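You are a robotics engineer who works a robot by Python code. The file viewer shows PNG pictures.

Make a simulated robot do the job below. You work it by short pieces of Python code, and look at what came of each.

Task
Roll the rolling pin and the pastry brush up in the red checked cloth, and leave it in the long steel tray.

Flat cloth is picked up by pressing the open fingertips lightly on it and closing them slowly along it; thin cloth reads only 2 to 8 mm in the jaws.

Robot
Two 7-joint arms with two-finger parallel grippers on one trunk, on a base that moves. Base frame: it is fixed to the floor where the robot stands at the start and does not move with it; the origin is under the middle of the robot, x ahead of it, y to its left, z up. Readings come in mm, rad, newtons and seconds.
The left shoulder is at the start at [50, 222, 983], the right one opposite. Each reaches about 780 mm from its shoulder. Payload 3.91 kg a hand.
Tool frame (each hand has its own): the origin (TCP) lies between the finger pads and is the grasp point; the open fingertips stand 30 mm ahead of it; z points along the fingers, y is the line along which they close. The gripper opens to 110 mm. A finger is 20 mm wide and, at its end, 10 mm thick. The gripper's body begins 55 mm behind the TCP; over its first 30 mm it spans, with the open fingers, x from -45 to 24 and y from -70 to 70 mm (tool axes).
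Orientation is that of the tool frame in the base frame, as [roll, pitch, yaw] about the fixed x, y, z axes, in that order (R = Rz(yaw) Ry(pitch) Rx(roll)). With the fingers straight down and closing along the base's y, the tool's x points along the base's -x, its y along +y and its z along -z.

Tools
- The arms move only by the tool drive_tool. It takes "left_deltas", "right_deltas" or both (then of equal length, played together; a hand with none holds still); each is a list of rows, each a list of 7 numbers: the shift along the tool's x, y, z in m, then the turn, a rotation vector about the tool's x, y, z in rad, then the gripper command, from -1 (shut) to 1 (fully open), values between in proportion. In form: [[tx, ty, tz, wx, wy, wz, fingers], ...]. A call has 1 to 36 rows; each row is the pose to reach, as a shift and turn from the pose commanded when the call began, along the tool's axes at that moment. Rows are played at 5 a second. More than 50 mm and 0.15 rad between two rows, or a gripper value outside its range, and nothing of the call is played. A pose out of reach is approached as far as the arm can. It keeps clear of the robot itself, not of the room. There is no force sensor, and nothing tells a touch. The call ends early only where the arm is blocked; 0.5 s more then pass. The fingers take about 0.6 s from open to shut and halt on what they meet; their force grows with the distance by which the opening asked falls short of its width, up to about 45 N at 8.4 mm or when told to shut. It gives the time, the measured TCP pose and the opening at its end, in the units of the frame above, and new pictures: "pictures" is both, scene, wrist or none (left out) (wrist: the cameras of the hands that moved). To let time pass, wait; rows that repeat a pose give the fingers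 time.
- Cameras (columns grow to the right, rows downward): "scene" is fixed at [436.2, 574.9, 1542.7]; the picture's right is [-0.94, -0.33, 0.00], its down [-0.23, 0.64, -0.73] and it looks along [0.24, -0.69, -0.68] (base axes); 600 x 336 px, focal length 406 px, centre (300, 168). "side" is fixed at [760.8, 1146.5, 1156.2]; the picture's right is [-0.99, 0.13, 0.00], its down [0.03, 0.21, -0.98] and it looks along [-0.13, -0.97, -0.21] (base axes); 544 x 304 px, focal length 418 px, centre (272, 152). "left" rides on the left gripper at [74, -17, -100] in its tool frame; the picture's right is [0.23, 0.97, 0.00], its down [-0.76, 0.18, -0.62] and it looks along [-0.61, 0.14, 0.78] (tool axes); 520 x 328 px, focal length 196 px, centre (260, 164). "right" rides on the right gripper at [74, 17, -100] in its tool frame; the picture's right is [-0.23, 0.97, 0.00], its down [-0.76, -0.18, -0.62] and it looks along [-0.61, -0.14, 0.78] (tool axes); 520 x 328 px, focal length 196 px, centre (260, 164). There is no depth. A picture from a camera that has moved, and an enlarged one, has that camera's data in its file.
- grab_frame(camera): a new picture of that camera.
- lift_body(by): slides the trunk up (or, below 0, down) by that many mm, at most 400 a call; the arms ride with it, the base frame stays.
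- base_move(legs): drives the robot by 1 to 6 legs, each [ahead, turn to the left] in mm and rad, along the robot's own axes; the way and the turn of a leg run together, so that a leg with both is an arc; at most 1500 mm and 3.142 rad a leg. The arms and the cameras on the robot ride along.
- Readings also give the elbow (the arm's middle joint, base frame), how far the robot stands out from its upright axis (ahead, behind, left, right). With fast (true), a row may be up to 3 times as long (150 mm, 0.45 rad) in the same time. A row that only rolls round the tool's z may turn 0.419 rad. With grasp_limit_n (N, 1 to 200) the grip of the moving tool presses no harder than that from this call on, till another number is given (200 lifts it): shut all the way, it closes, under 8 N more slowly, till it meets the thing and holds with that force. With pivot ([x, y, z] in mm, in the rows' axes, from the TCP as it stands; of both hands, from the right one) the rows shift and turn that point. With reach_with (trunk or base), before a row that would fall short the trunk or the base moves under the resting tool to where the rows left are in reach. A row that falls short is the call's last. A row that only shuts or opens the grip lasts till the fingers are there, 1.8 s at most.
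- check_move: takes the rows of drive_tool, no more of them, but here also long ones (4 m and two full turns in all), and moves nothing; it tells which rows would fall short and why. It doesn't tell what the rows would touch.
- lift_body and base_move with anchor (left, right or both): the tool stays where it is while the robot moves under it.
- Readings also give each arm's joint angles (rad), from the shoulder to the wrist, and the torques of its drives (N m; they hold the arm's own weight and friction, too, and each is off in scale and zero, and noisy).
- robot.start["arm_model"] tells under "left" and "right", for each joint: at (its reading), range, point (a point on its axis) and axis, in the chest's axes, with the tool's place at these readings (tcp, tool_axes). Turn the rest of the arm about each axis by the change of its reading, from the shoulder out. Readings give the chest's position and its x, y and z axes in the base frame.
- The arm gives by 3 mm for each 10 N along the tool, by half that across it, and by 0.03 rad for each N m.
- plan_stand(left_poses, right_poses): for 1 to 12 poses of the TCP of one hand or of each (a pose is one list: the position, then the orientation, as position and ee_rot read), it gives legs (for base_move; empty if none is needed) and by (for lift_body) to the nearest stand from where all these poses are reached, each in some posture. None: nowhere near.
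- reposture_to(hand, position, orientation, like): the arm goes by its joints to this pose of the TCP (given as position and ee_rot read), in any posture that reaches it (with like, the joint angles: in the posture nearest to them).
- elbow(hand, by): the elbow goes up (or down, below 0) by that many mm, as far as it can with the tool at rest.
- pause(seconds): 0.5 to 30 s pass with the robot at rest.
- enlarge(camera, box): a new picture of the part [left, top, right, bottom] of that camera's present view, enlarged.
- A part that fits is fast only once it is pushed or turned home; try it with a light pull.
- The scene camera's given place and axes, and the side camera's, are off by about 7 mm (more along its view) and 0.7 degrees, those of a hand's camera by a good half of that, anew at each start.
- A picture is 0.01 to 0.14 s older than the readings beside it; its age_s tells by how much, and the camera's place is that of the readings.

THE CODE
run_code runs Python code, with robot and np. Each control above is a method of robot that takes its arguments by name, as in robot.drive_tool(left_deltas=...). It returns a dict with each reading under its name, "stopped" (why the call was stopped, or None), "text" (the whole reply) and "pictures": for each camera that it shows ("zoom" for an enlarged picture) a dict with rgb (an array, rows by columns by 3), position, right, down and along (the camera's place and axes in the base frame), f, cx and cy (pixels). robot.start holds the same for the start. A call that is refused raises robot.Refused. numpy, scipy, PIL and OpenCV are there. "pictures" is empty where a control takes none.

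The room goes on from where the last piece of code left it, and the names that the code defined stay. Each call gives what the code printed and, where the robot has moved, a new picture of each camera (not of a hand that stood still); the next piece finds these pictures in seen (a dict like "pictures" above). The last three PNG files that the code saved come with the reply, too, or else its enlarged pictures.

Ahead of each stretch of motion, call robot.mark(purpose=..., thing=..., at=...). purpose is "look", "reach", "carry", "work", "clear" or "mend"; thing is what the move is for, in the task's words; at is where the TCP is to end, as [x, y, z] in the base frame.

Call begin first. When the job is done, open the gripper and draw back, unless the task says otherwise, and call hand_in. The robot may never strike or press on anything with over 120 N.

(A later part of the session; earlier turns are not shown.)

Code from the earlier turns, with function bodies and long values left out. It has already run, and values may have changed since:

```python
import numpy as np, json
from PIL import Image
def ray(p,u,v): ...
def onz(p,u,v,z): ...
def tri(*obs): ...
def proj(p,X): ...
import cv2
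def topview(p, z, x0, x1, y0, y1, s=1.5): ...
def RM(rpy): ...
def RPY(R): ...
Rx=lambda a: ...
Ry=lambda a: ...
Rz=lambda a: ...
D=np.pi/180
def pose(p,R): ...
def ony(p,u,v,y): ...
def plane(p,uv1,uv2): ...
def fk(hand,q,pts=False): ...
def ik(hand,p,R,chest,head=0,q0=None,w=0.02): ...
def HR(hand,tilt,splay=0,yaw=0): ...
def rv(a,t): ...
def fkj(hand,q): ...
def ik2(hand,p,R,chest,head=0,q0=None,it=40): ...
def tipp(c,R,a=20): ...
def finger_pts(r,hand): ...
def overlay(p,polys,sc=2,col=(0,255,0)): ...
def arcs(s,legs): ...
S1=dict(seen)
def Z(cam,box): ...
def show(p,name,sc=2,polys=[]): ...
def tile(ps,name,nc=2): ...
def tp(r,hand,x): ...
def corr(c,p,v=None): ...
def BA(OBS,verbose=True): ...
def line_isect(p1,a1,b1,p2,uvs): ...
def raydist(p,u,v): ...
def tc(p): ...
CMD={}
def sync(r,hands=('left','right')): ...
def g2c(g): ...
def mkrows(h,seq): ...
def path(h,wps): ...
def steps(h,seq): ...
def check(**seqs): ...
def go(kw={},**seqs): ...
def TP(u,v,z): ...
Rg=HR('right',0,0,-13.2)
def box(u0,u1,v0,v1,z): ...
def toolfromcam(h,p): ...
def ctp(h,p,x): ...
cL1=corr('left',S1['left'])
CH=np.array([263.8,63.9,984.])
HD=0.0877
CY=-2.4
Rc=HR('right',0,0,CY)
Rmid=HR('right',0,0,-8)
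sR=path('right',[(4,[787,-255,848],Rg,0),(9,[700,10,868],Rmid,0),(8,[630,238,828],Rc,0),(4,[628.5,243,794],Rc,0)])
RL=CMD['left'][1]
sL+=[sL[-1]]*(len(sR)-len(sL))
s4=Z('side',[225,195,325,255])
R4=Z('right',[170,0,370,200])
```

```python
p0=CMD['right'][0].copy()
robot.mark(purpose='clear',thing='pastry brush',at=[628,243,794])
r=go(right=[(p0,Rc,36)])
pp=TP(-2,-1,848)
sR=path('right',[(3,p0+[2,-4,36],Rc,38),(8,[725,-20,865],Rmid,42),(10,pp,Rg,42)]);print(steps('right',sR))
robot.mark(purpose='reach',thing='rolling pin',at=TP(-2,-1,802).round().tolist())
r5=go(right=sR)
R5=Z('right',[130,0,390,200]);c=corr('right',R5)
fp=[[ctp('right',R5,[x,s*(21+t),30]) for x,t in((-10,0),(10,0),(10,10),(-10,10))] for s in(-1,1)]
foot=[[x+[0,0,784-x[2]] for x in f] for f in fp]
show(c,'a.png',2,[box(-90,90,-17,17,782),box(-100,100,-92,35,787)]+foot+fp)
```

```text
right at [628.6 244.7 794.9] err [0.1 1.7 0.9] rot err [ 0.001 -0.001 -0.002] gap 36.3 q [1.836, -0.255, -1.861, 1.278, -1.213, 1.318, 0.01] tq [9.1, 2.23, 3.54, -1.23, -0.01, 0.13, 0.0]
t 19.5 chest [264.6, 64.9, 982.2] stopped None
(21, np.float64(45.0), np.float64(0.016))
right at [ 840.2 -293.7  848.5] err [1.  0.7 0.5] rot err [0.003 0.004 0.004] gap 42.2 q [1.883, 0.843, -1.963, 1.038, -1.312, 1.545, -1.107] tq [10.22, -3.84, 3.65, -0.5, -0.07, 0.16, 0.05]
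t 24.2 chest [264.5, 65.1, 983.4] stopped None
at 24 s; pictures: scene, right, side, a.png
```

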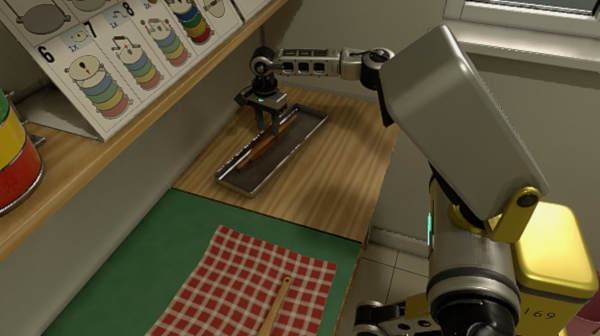

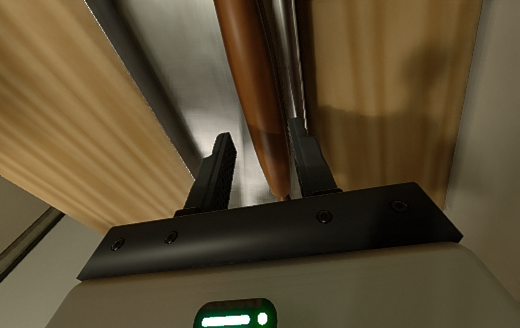

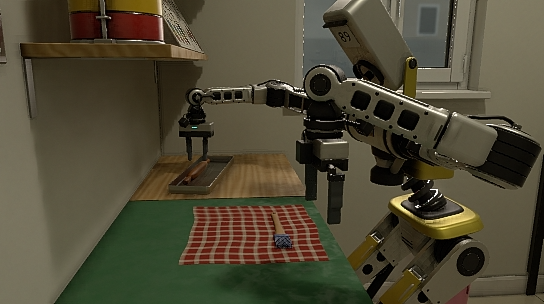

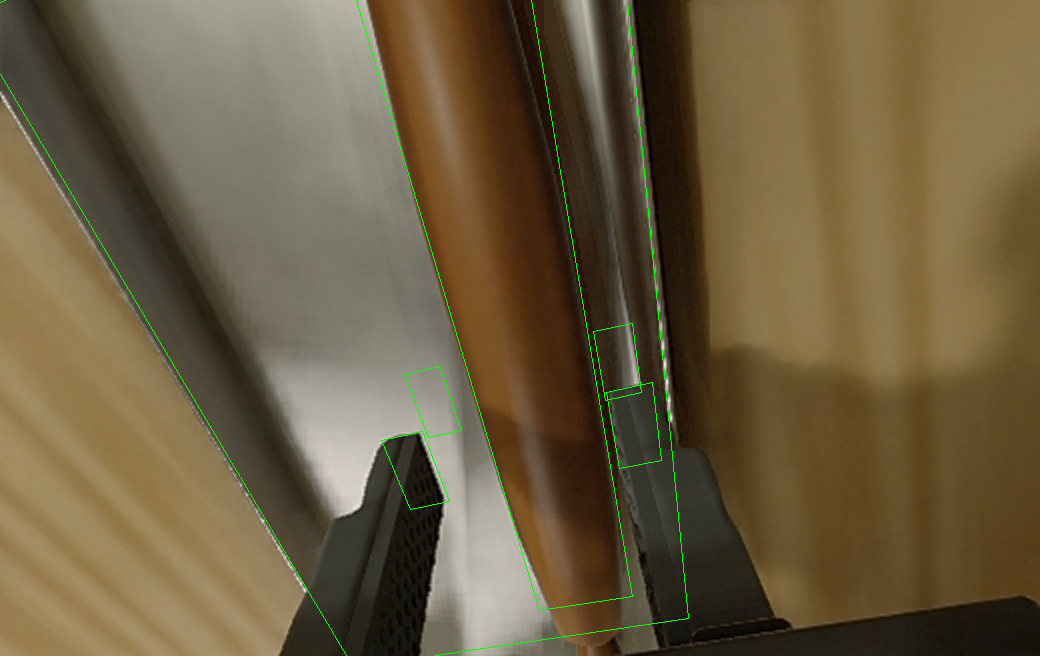

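```python
pg=TP(-2,-0.5,802)
sR=path('right',[(5,pg,Rg,42)]);sR+=[(pg,Rg,0)]
r6=go(dict(grasp_limit_n=25),right=sR)
L6=Z('left',[0,0,200,150]);s6=Z('side',[245,200,325,260]);sc6=Z('scene',[230,255,330,336])
tile([L6,s6,sc6,Z('right',[170,20,370,200])],'a.png')
```

```text
right at [ 839.8 -294.3  801.7] err [ 0.1  0.2 -0.3] rot err [ 0.003  0.001 -0.   ] gap 32.3 q [1.796, 0.855, -1.967, 1.061, -1.328, 1.452, -1.089] tq [9.96, -2.62, 3.54, -0.38, -0.02, 0.1, 0.0]
t 26.3 chest [264.5, 65.2, 983.4] stopped None
a.png 336 600
at 26 s; pictures: scene, right, side, a.png
```

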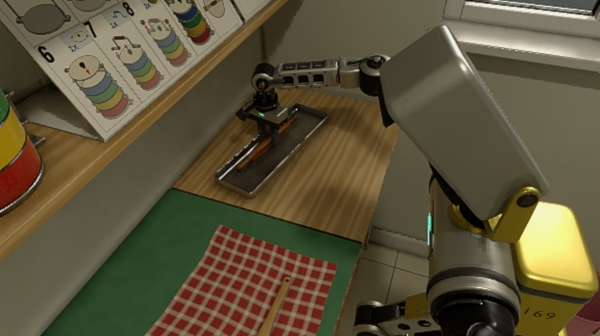

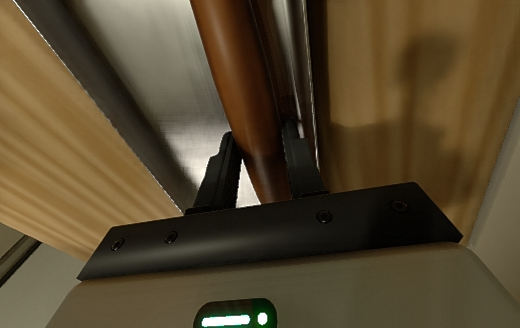

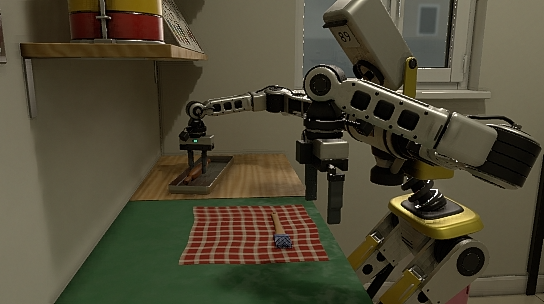

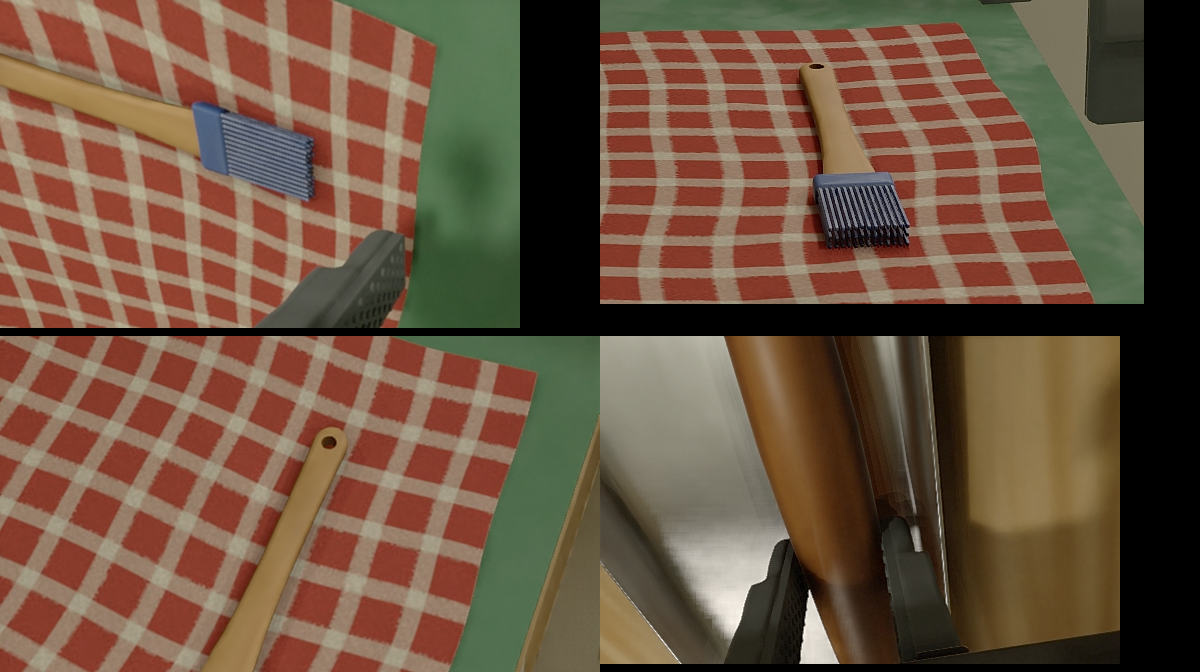

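```python
cL6,cs6,csc6=corr('left',L6),corr('side',s6),corr('scene',sc6)
print('hole',tri((cs6,217,66),(csc6,329,106)))
print('br1',tri((cL6,307,198),(cs6,227,228)),'br2',tri((cL6,306,136),(cs6,308,225)))
print('fer',tri((cL6,205,170),(cs6,216,175)),tri((cL6,194,104),(cs6,290,174)))
print('C4',onz(cL6,437,44,760.5).round(1),'C2',onz(csc6,537,37,760.5).round(1),tri((csc6,537,37),(cs6,358,23)))
```

```text
hole (array([625.8, 123.9, 769.5]), [0.1, 0.1])
br1 (array([646.7, 320.5, 769.9]), [1.6, 1.6]) br2 (array([611.5, 321.5, 769.5]), [2.1, 2.1])
fer (array([645.3, 267.4, 771.9]), [0.2, 0.2]) (array([611.4, 267.1, 770.2]), [0.6, 0.6])
C4 [547.2 384.6 760.5] C2 [537.   42.3 760.5] (array([536.1,  43.1, 761.2]), [0.8, 0.8])
at 26 s; pictures: none, as the robot has not moved
```

```python
Rp=HR('right',10,0,-2.0);pc=np.array([662,210,778.8]);pe=tipp(pc,Rp,19.4)
sR=path('right',[(4,[836,-290,856],Rg,0),(10,[735,-20,872],HR('right',3,0,-8),0),(8,pe+[4,-4,32],Rp,0),(5,pe,Rp,0)])
print(steps('right',sR));print(robot.check_move(right_deltas=mkrows('right',sR))['text'])
robot.mark(purpose='carry',thing='rolling pin',at=pe.round().tolist())
r7=go(right=sR)
tile([Z('right',[170,0,370,200]),Z('side',[225,195,325,255]),Z('left',[0,0,200,170])],'a.png')
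```

```text
(27, np.float64(38.8), np.float64(0.027))
every row is in reach
right at [664.4 209.5 799.3] err [-1.  -0.4  1.4] rot err [0.001 0.003 0.002] gap 32.3 q [1.759, -0.155, -1.831, 1.145, -1.101, 1.428, -0.232] tq [10.19, 1.54, 4.03, -0.61, 0.13, 0.09, 0.01]
t 32.2 chest [264.5, 65.2, 983.7] stopped None
a.png 328 544
at 32 s; pictures: scene, right, side, a.png
```

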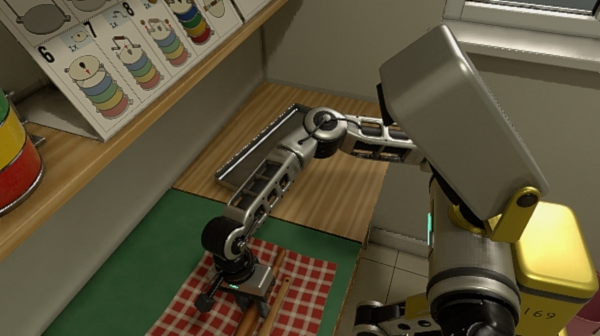

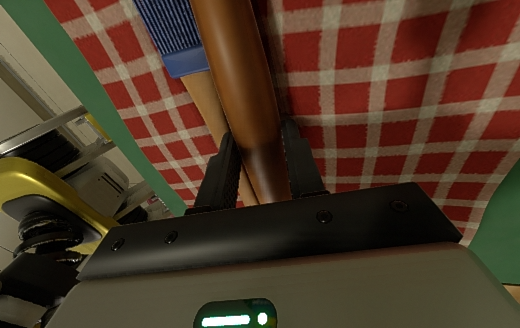

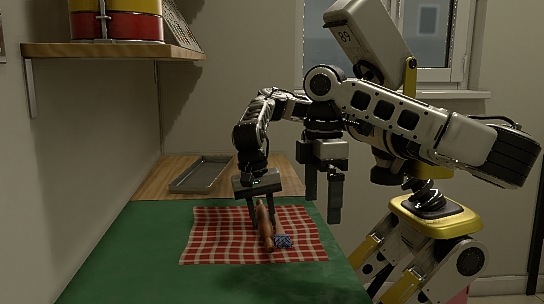

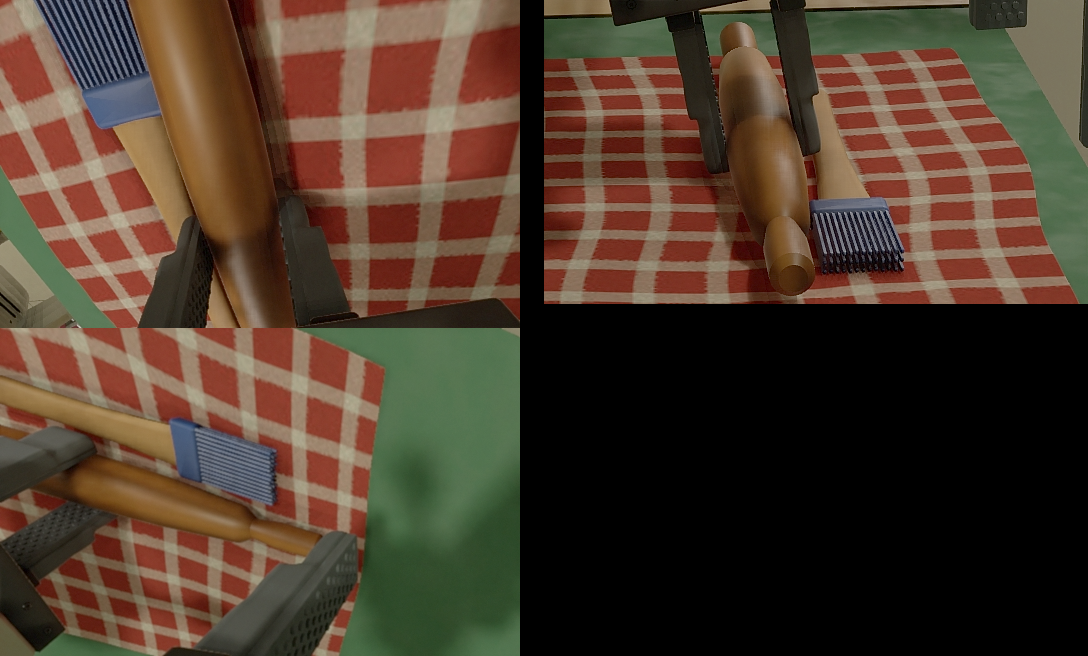

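```python
Rl=HR('left',0,0,CY);Rr=HR('right',0,0,CY)
p0=CMD['right'][0].copy()
robot.mark(purpose='clear',thing='rolling pin',at=p0.round().tolist())
r=go(right=[(p0,Rp,42)])
G0=44
hl=np.array([546+7+G0/2,336,808]);hr=np.array([535+7+G0/2,85,808])
sR=path('right',[(4,p0-40*Rp[:,2],Rp,G0),(6,[605,125,842],HR('right',3,0,CY),G0),(5,hr,Rr,G0)])
sL=path('left',[(15,hl,Rl,G0)])
check(left=sL,right=sR)
```

```text
right at [664.5 209.5 799.4] err [-0.9 -0.4  1.5] rot err [0.001 0.003 0.002] gap 41.8 q [1.759, -0.155, -1.833, 1.145, -1.101, 1.428, -0.232] tq [9.46, 1.17, 3.61, -0.93, 0.11, 0.17, 0.01]
t 32.7 chest [264.5, 65.2, 983.7] stopped None
left rows, max step (15, np.float64(18.2), np.float64(0.144))
right rows, max step (15, np.float64(24.1), np.float64(0.028))
every row is in reach
at 33 s; pictures: scene, right, side
```

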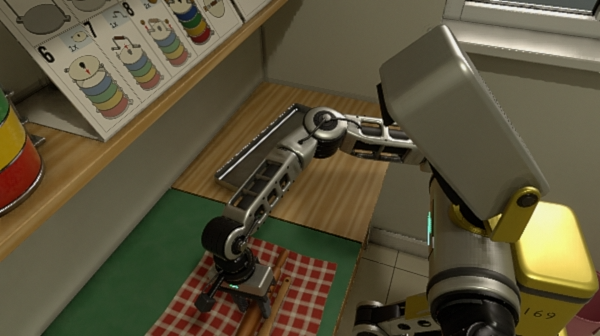

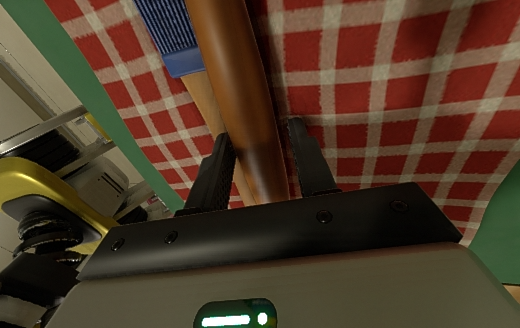

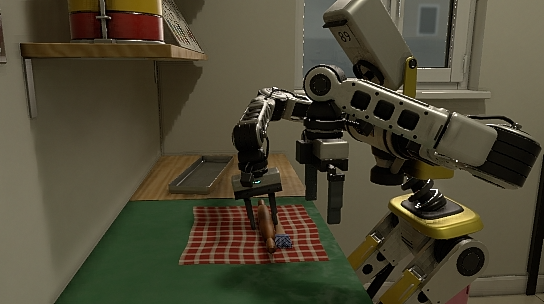

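```python
robot.mark(purpose='reach',thing='red checked cloth',at=[564,85,789])
r8=go(left=sL,right=sR)
L8=Z('left',[130,0,390,200]);R8=Z('right',[130,0,390,200]);s8=Z('side',[225,195,345,275])
def fps(h,p,g,z=None):
    fp=[[ctp(h,p,[x,s*(g/2+t),30]) for x,t in((-10,0),(10,0),(10,10),(-10,10))] for s in(-1,1)]
    return fp if z is None else [[x+[0,0,z-x[2]] for x in f] for f in fp]
Image.fromarray(np.vstack([overlay(corr(h,p),fps(h,p,G0)+fps(h,p,G0,760.5),2) for h,p in(('left',L8),('right',R8))])).save('a.png')
show(s8,'b.png')
```

```text
left at [573.1 335.7 807.3] err [-1.9 -0.3 -0.7] rot err [-0.004 -0.     0.003] gap 44.1 q [1.841, 1.175, -1.813, 2.274, -1.485, 1.506, -0.616] tq [7.55, -1.8, 4.01, -0.33, 0.07, 0.0, 0.01]
right at [563.6  85.  810. ] err [-0.4  0.   2. ] rot err [ 0.004  0.005 -0.001] gap 44.0 q [1.998, 0.248, -1.892, 2.077, -1.285, 1.196, 0.265] tq [7.31, 1.57, 3.27, -0.52, -0.09, 0.07, 0.04]
t 36.3 chest [265.5, 64.5, 982.2] stopped None
at 36 s; pictures: scene, right, left, side, a.png, b.png
```

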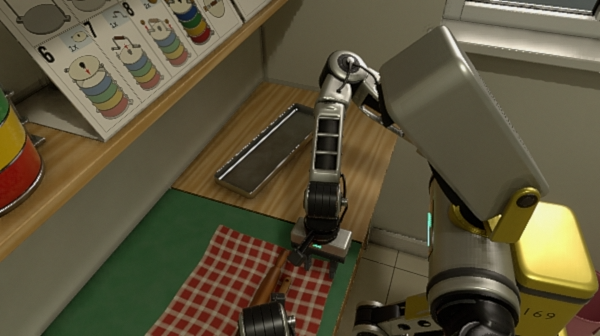

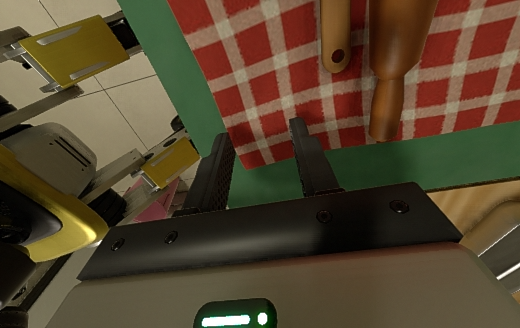

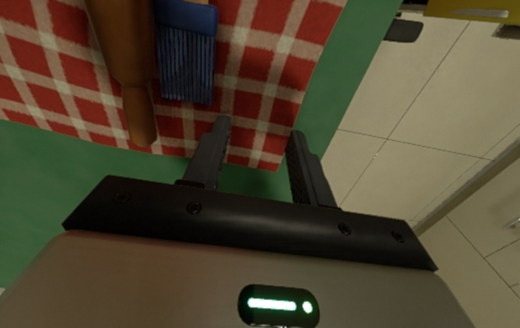

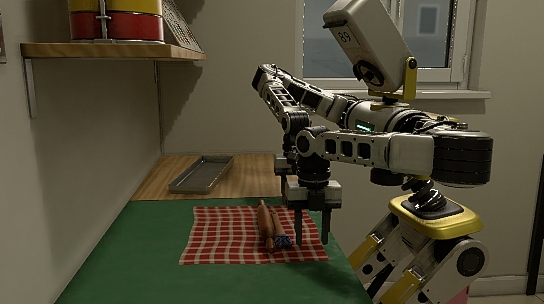

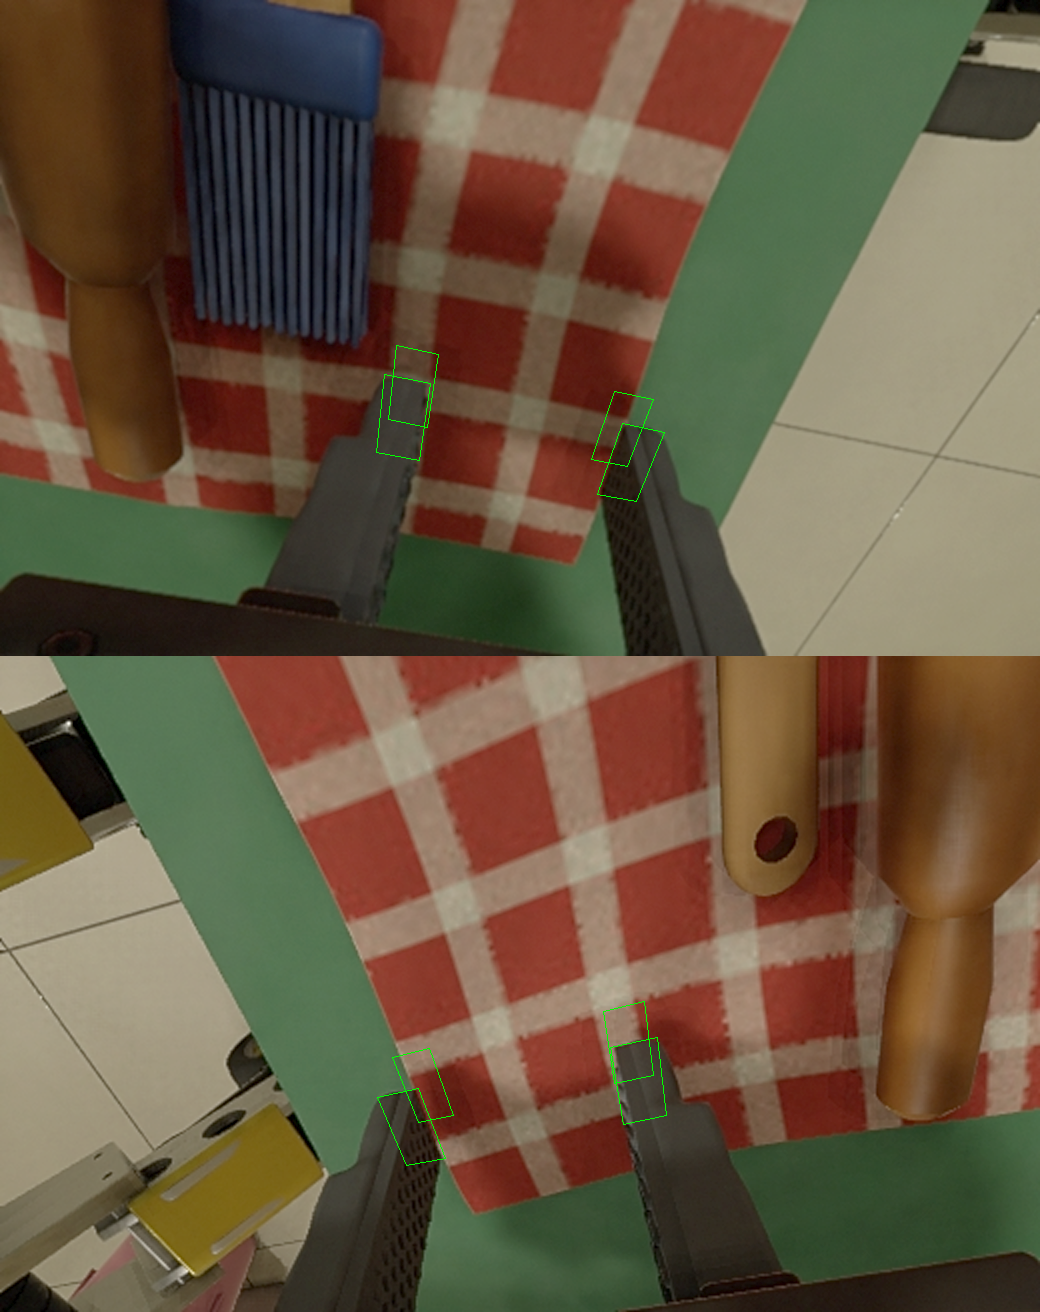

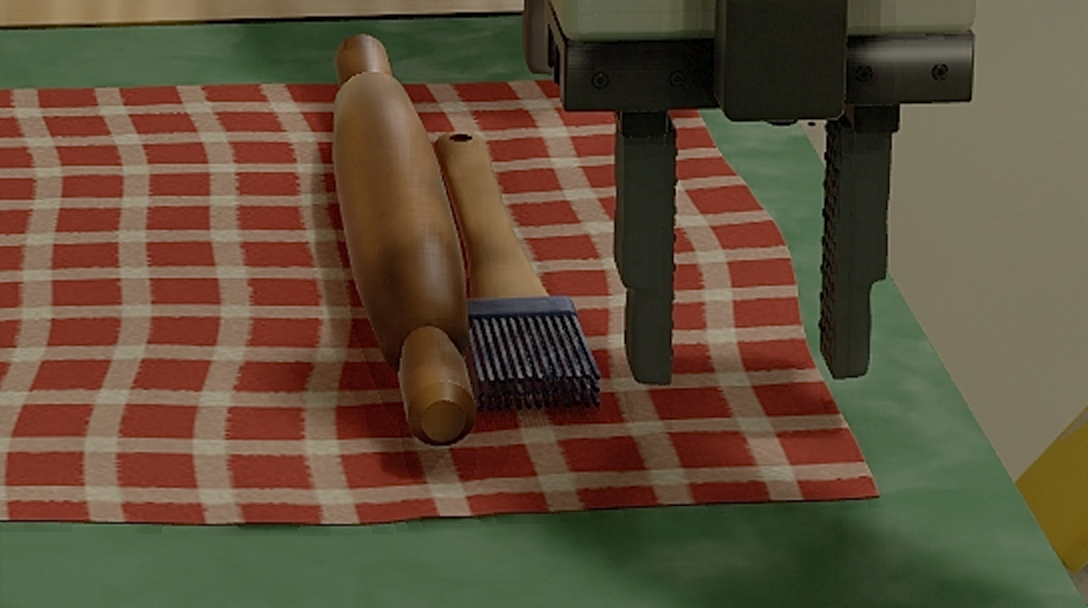

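```python
print(r8['right_elbow'],r8['left_elbow'])
pl=hl+[3.5,1,0];pl[2]=789.0;pr=hr+[-2,0,0];pr[2]=787.6
sL=path('left',[(5,pl,Rl,G0)]);sR=path('right',[(5,pr,Rr,G0)])
r9=go(left=sL,right=sR)
L9=Z('left',[170,60,350,190]);R9=Z('right',[170,60,350,190]);s9=Z('side',[275,215,345,275])
tile([L9,R9,s9],'a.png')
for h,p in(('left',L9),('right',R9)):print(toolfromcam(h,p)[0].round(1))
```

```text
[607.5, -185.5, 1096.7] [398.3, 564.4, 1012.8]
left at [577.3 338.3 791.2] err [-1.2  1.3  2.2] rot err [ 0.001 -0.002 -0.001] gap 43.9 q [1.798, 1.168, -1.833, 2.258, -1.532, 1.473, -0.623] tq [6.29, -2.35, 2.92, 0.11, -0.02, -0.19, 0.05]
right at [560.5  85.7 791.2] err [-1.5  0.7  3.6] rot err [0.005 0.002 0.003] gap 43.5 q [1.967, 0.229, -1.925, 2.087, -1.34, 1.161, 0.3] tq [6.46, 0.17, 2.53, -0.31, 0.02, 0.01, 0.01]
t 38.0 chest [265.0, 64.2, 982.3] stopped None
a.png 328 544
[576.6 336.9 791.3]
[560.9  86.1 790.8]
at 38 s; pictures: scene, right, left, side, a.png
```

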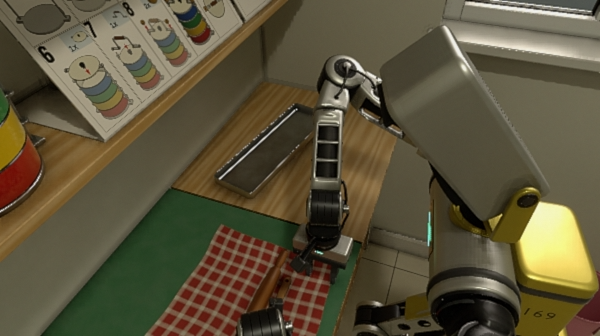

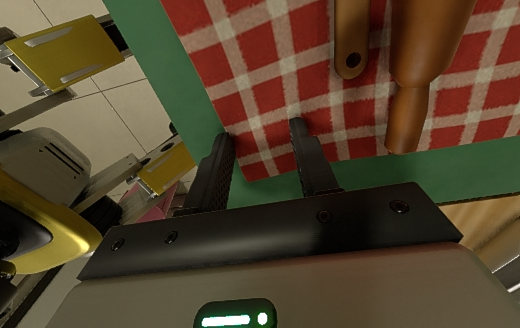

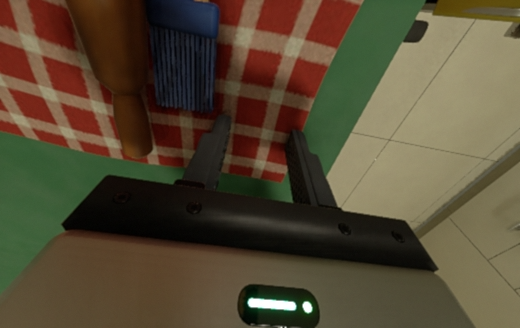

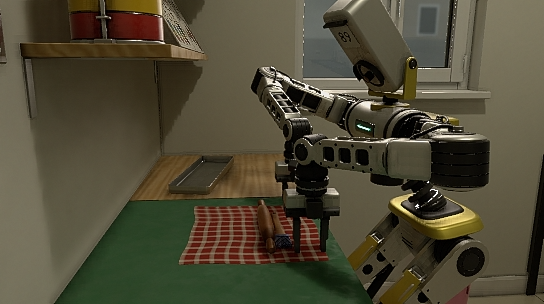

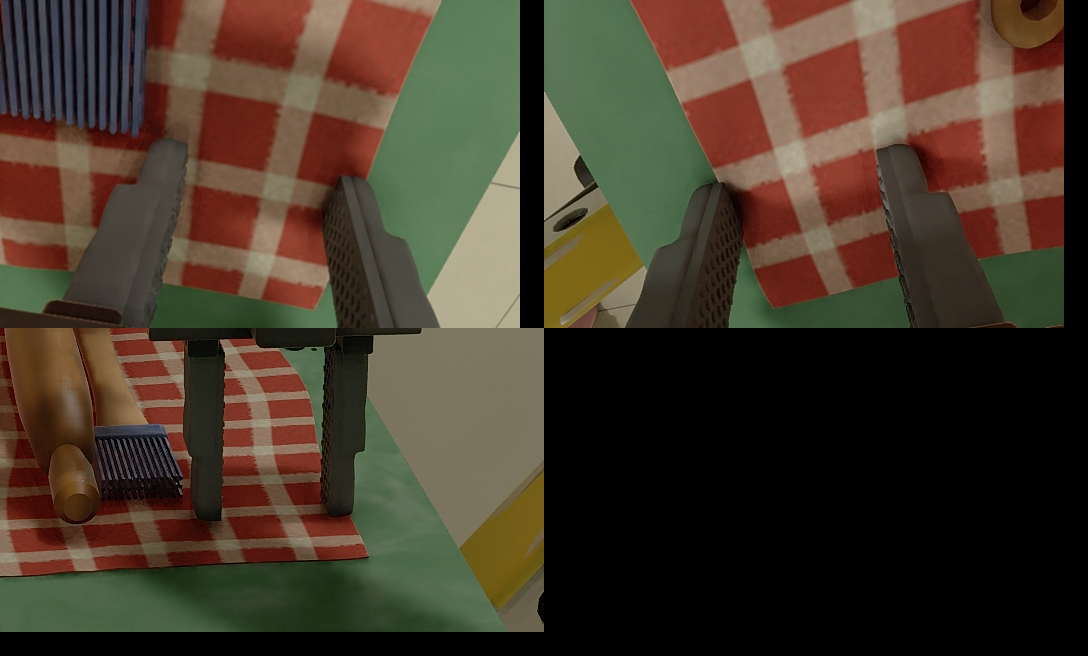

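```python
ex=Rz(CY*D)@np.array([1.,0,0]);ey=Rz(CY*D)@np.array([0,1.,0]);ez=np.array([0,0,1.])
gs=np.linspace(G0,0,8)[1:]
sL=[(pl+ex*(G0-max(g,4))/2,Rl,g) for g in gs];sR=[(pr+ex*(G0-max(g,4))/2,Rr,g) for g in gs]
sL.append(sL[-1]);sR.append(sR[-1])
robot.mark(purpose='work',thing='red checked cloth',at=sR[-1][0].round().tolist())
r10=go(dict(grasp_limit_n=25),left=sL,right=sR)
L9=Z('left',[130,0,390,200]);R9=Z('right',[130,0,390,200]);s9=Z('side',[255,205,345,275]);sc=Z('scene',[240,250,350,336])
tile([L9,R9,s9,sc],'a.png')
```

```text
left at [597.1 336.3 791.2] err [-1.4  0.1  2.2] rot err [ 0.004 -0.002 -0.004] gap 2.0 q [1.784, 1.112, -1.826, 2.185, -1.532, 1.468, -0.642] tq [7.02, -1.47, 3.48, -0.63, -0.08, -0.11, 0.04]
right at [579.5  85.2 791. ] err [-2.5  1.   3.4] rot err [0.003 0.005 0.003] gap 1.9 q [1.962, 0.239, -1.944, 2.028, -1.323, 1.166, 0.222] tq [7.06, 0.75, 2.7, -1.24, -0.52, 0.29, -0.03]
t 40.1 chest [263.2, 64.2, 983.8] stopped None
a.png 336 600
at 40 s; pictures: scene, right, left, side, a.png
```

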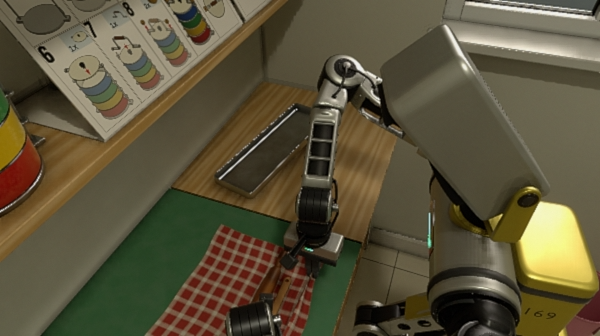

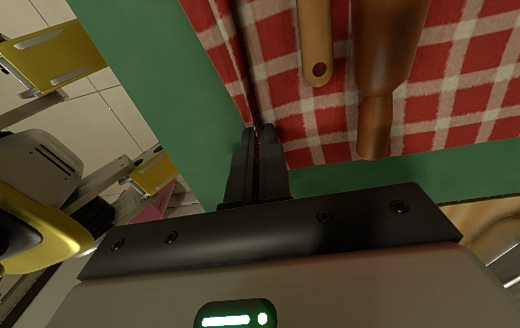

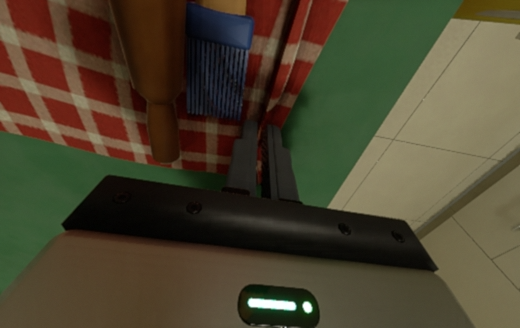

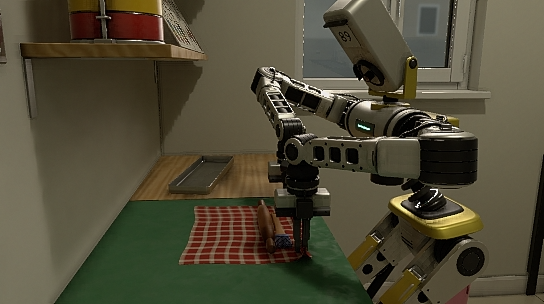

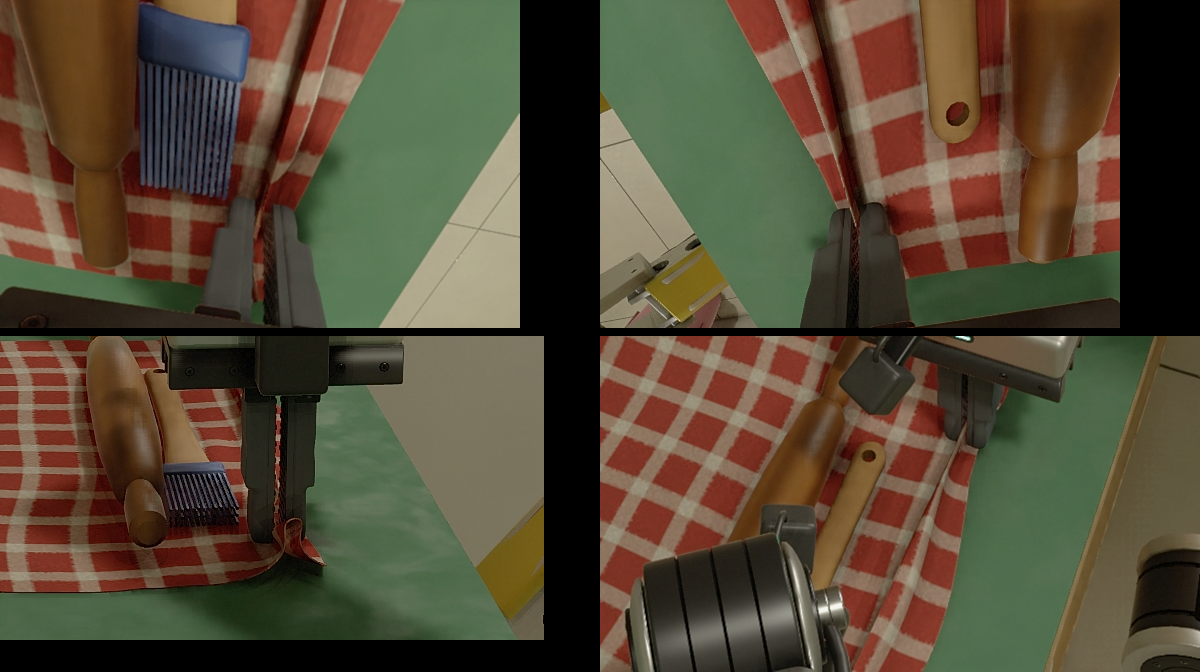

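```python
BIAS={'left':np.array([-1.6,0,-0.3]),'right':np.array([-0.8,0.4,1.0])}
def W(h,n,tip,tilt,g,splay=0,a=30,yaw=CY):
    R=HR(h,tilt,splay,yaw);return (n,tipp(tip,R,a)-BIAS[h],R,g)
sL=path('left',[W('left',3,[598,336,778],2,0),W('left',3,[610,336,798],7,0),W('left',3,[633,335,812],14,0),W('left',4,[658,334,816],20,0)])
sR=path('right',[W('right',3,[583,85,781],2,0),W('right',3,[599,85,803],7,0),W('right',3,[627,84,816],14,0),W('right',4,[656,83,818],20,0)])
print(steps('left',sL),steps('right',sR),robot.check_move(left_deltas=mkrows('left',sL),right_deltas=mkrows('right',sR))['text'])
robot.mark(purpose='work',thing='red checked cloth',at=sR[-1][0].round().tolist())
r11=go(left=sL,right=sR)
def look(sb=[215,195,325,270],scb=[200,230,340,336]):
    global LK
    LK={'left':Z('left',[100,0,420,200]),'right':Z('right',[100,0,420,200]),'side':Z('side',sb),'scene':Z('scene',scb)}
    tile([LK['left'],LK['right']],'a.png');show(LK['side'],'b.png');show(LK['scene'],'c.png',1.5)
look()
```

```text
(13, np.float64(10.9), np.float64(0.044)) (13, np.float64(12.4), np.float64(0.044)) every row is in reach
left at [668.4 332.2 845. ] err [-1.5 -1.4  0.5] rot err [0.004 0.001 0.002] gap 2.0 q [1.806, 0.763, -1.787, 1.573, -1.185, 1.798, -0.892] tq [11.56, -1.2, 4.4, -1.03, 0.18, 0.35, 0.05]
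right at [666.1  82.4 845.9] err [-1.   0.2  0.7] rot err [ 0.003 -0.003  0.   ] gap 2.4 q [1.841, 0.258, -1.81, 1.466, -0.956, 1.538, -0.316] tq [9.59, 0.16, 4.04, -0.7, 0.28, 0.35, -0.02]
t 43.1 chest [263.7, 63.7, 984.4] stopped None
a.png 328 520
at 43 s; pictures: scene, right, left, side, a.png, b.png, c.png
```

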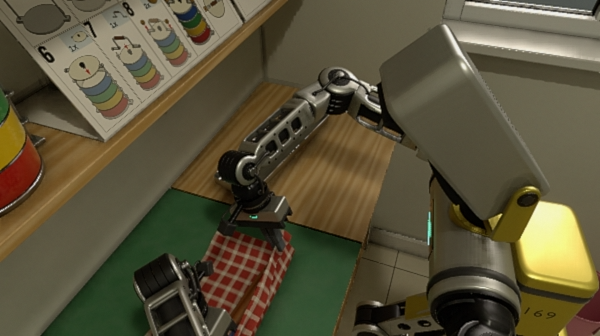

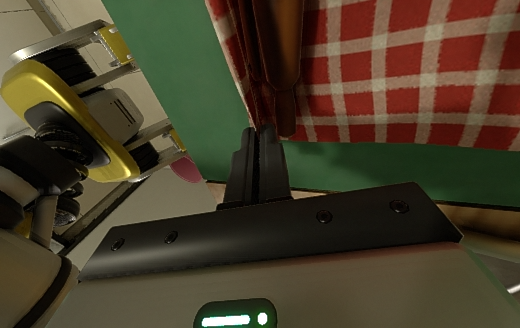

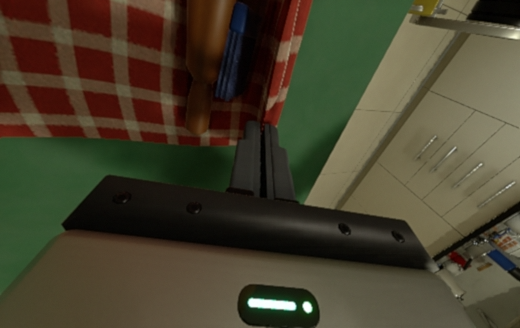

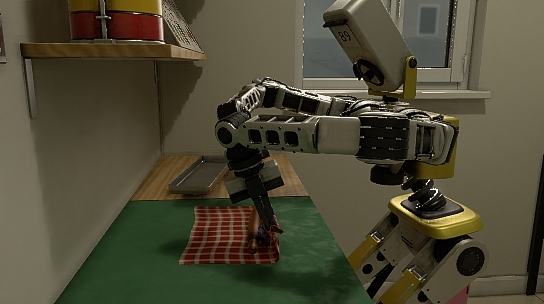

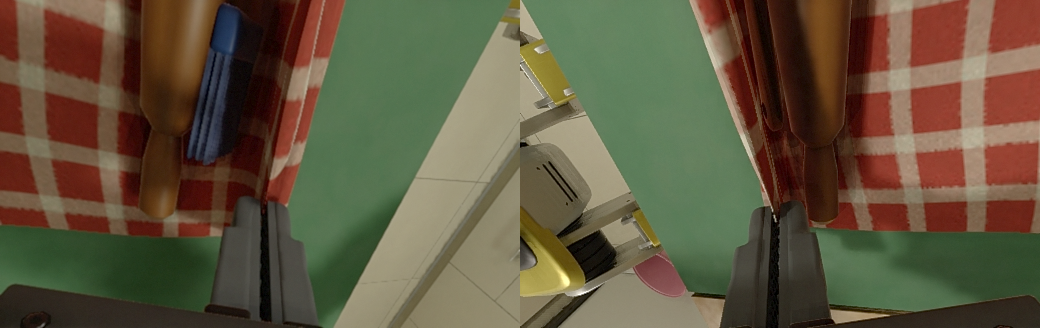

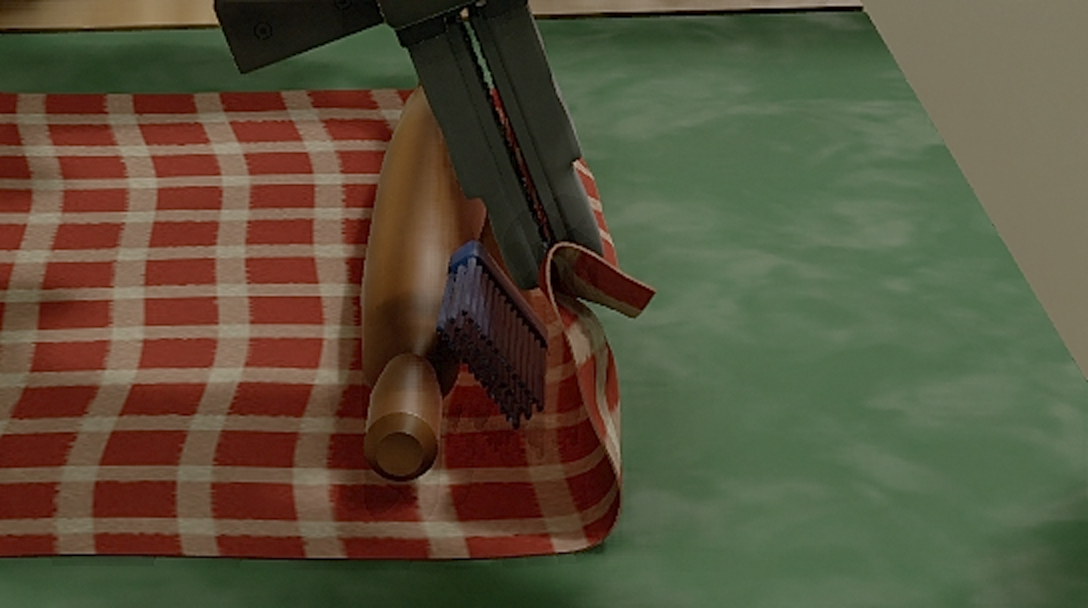

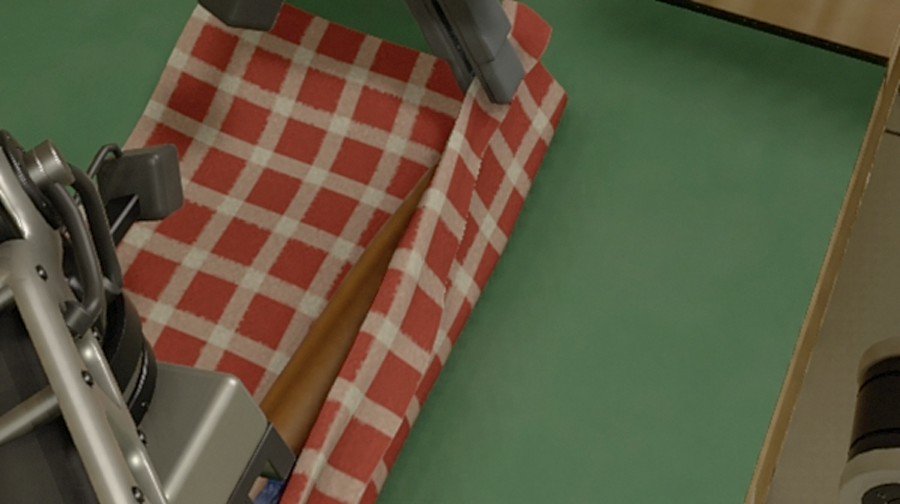

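```python
C={k:corr(k,v) for k,v in LK.items()}
print('pin left end',tri((C['side'],199,227),(C['left'],157,215)),onz(C['left'],157,215,778).round(1))
print('pin right end',onz(C['right'],302,218,778).round(1), 'neck',onz(C['right'],298,148,778).round(1),onz(C['left'],164,133,778).round(1))
for nm,uv in(('br top front',(438,330)),('br top rear',(460,312)),('br low rear',(540,408)),('br low front',(515,425))): print(nm,ony(C['side'],uv[0]/2,uv[1]/2,321).round(1))
for nm,uv in(('fold',(620,500)),('loop',(565,243)),('edge',(643,316))): print(nm,ony(C['side'],uv[0]/2,uv[1]/2,378).round(1))
Image.fromarray(topview(corr('side',seen['side']),761,560,880,-10,430,2)).save('a.png')
```

```text
pin left end (array([701.6, 356.1, 777.3]), [1.1, 1.1]) [700.5 355.7 778. ]
pin right end [661.   60.1 778. ] neck [666.9 101.1 778. ] [696.5 311.6 778. ]
br top front [689.2 321.  794.7]
br top rear [683.4 321.  799.4]
br low rear [662.3 321.  771.3]
br low front [668.9 321.  766.8]
fold [649.4 378.  772.1]
loop [663.4 378.  840.4]
edge [644.1 378.  820.5]
at 43 s; pictures: a.png
```

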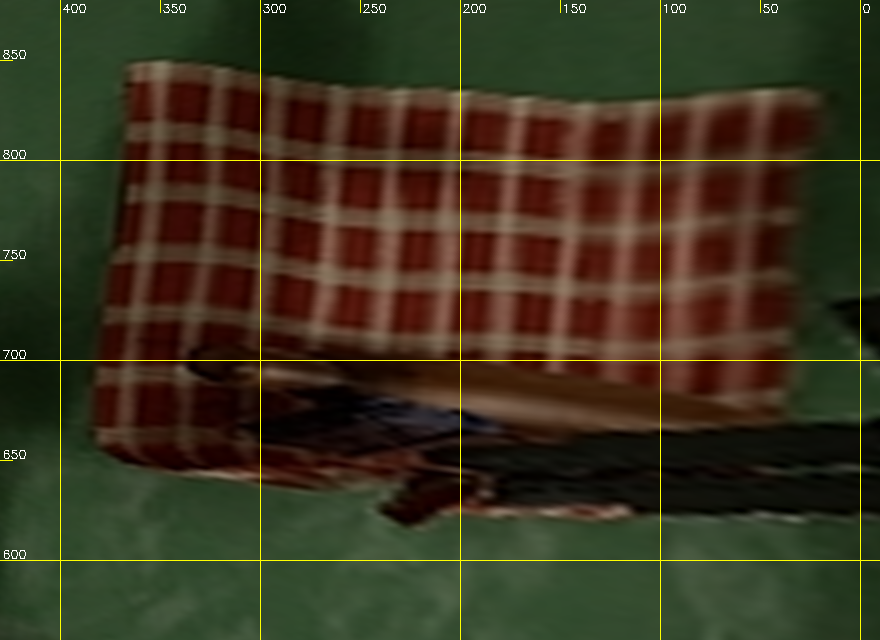

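```python
sL=path('left',[W('left',4,[684,333,812],26,0),W('left',4,[704,332,803],31,0)])
sR=path('right',[W('right',4,[690,82,813],27,0),W('right',4,[714,81,798],33,0)])
t=robot.check_move(left_deltas=mkrows('left',sL),right_deltas=mkrows('right',sR))['text'];print(steps('left',sL),steps('right',sR),t)
if t.startswith('every'):
    robot.mark(purpose='work',thing='red checked cloth',at=sR[-1][0].round().tolist())
    r12=go(left=sL,right=sR)
    look([195,195,305,270])
```

```text
(8, np.float64(9.7), np.float64(0.035)) (8, np.float64(12.5), np.float64(0.04)) every row is in reach
left at [719.7 330.7 828.6] err [-1.3 -0.7 -0.4] rot err [ 0.002 -0.004  0.001] gap 2.0 q [1.78, 0.476, -1.967, 1.075, -1.047, 1.899, -1.147] tq [14.56, 0.18, 3.58, -1.37, 0.03, 0.35, 0.1]
right at [730.7  80.7 823.7] err [-0.4  0.8  1.5] rot err [ 0.006  0.003 -0.002] gap 2.4 q [1.681, 0.063, -1.838, 0.852, -0.86, 1.812, -0.654] tq [11.81, 0.76, 2.99, -0.49, 0.21, 0.4, 0.03]
t 45.1 chest [263.7, 63.8, 984.0] stopped None
a.png 328 520
at 45 s; pictures: scene, right, left, side, a.png, b.png, c.png
```

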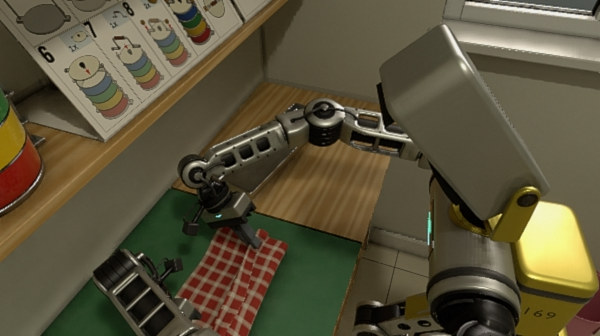

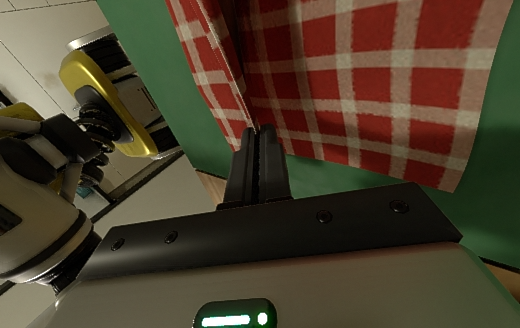

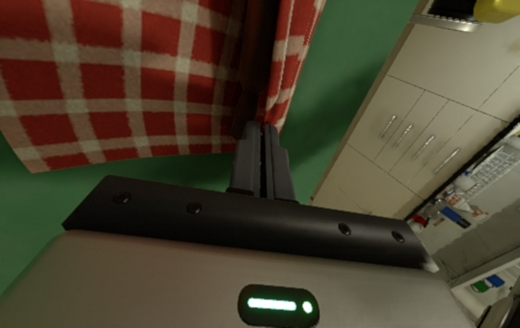

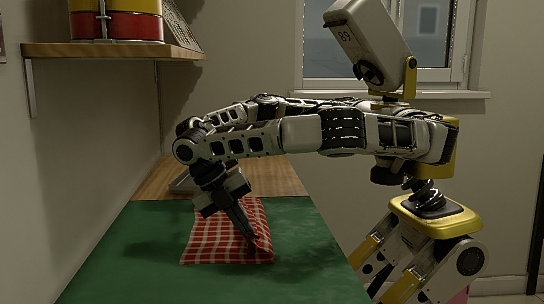

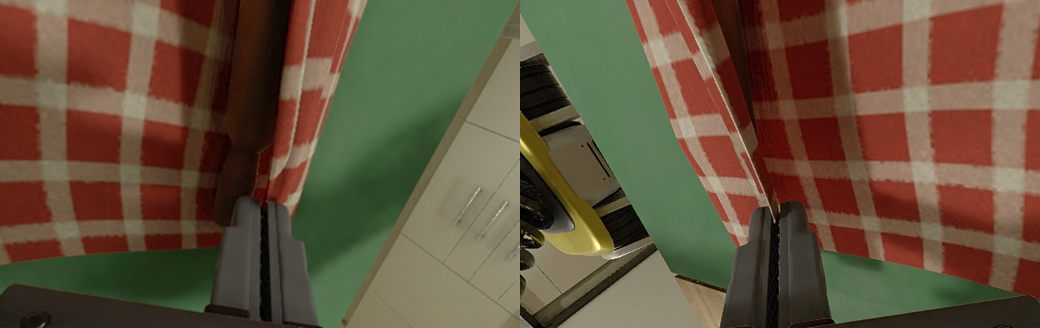

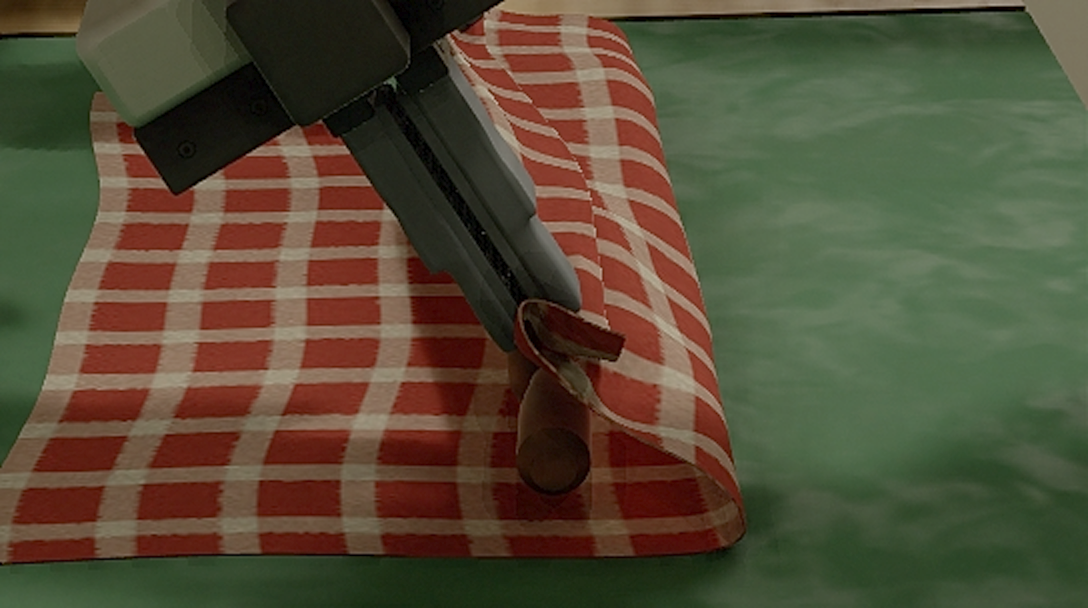

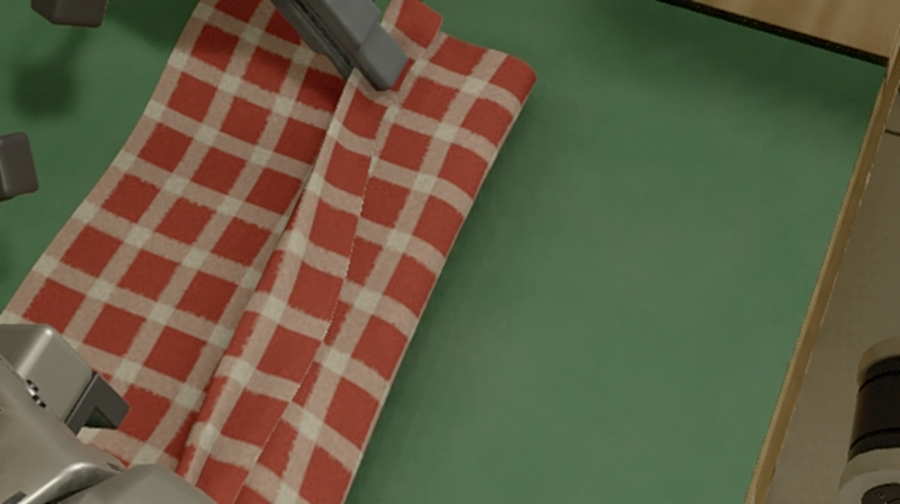

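```python
C={k:corr(k,v) for k,v in LK.items()}
print('pin left end',ony(C['side'],553/2,460/2,356).round(1))
for nm,uv in(('fold',(745,520)),('loop',(530,302)),('edge',(617,360))): print(nm,ony(C['side'],uv[0]/2,uv[1]/2,378).round(1))
print('fold line',[onz(C['scene'],u/1.5,v/1.5,772).round() for u,v in((535,75),(470,210),(410,350),(348,500))])
print('fold line side',[onz(C['side'],u/2,v/2,775).round() for u,v in((628,45),(660,130),(700,290),(725,430))])
print('pin front via left',[onz(C['left'],u,v,778).round() for u,v in((238,5),(226,110),(216,200))])
print('pin front via right',[onz(C['right'],u-520,v,778).round() for u,v in((742,5),(752,100))])
a1=Z('left',[190,0,330,150]);a2=Z('right',[160,0,330,170])
def bright(p,gam=0.5,sc=2):
    return np.clip(255*(cv2.resize(p['rgb'],None,fx=sc,fy=sc,interpolation=cv2.INTER_CUBIC)/255.)**gam,0,255).astype('u1')
Image.fromarray(np.vstack([bright(a1),bright(a2)])).save('a.png')
```

```text
pin left end [704.5 356.  775.6]
fold [658.7 378.  767.3]
loop [711.4 378.  827.6]
edge [690.4 378.  811.5]
fold line [array([655.,  39., 772.]), array([657., 119., 772.]), array([655., 192., 772.]), array([653., 261., 772.])]
fold line side [array([653.,  36., 775.]), array([651., 121., 775.]), array([654., 252., 775.]), array([659., 343., 775.])]
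pin front via left [array([714., 256., 778.]), array([714., 291., 778.]), array([714., 334., 778.])]
pin front via right [array([707., 163., 778.]), array([699., 131., 778.])]
at 45 s; pictures: a.png
```

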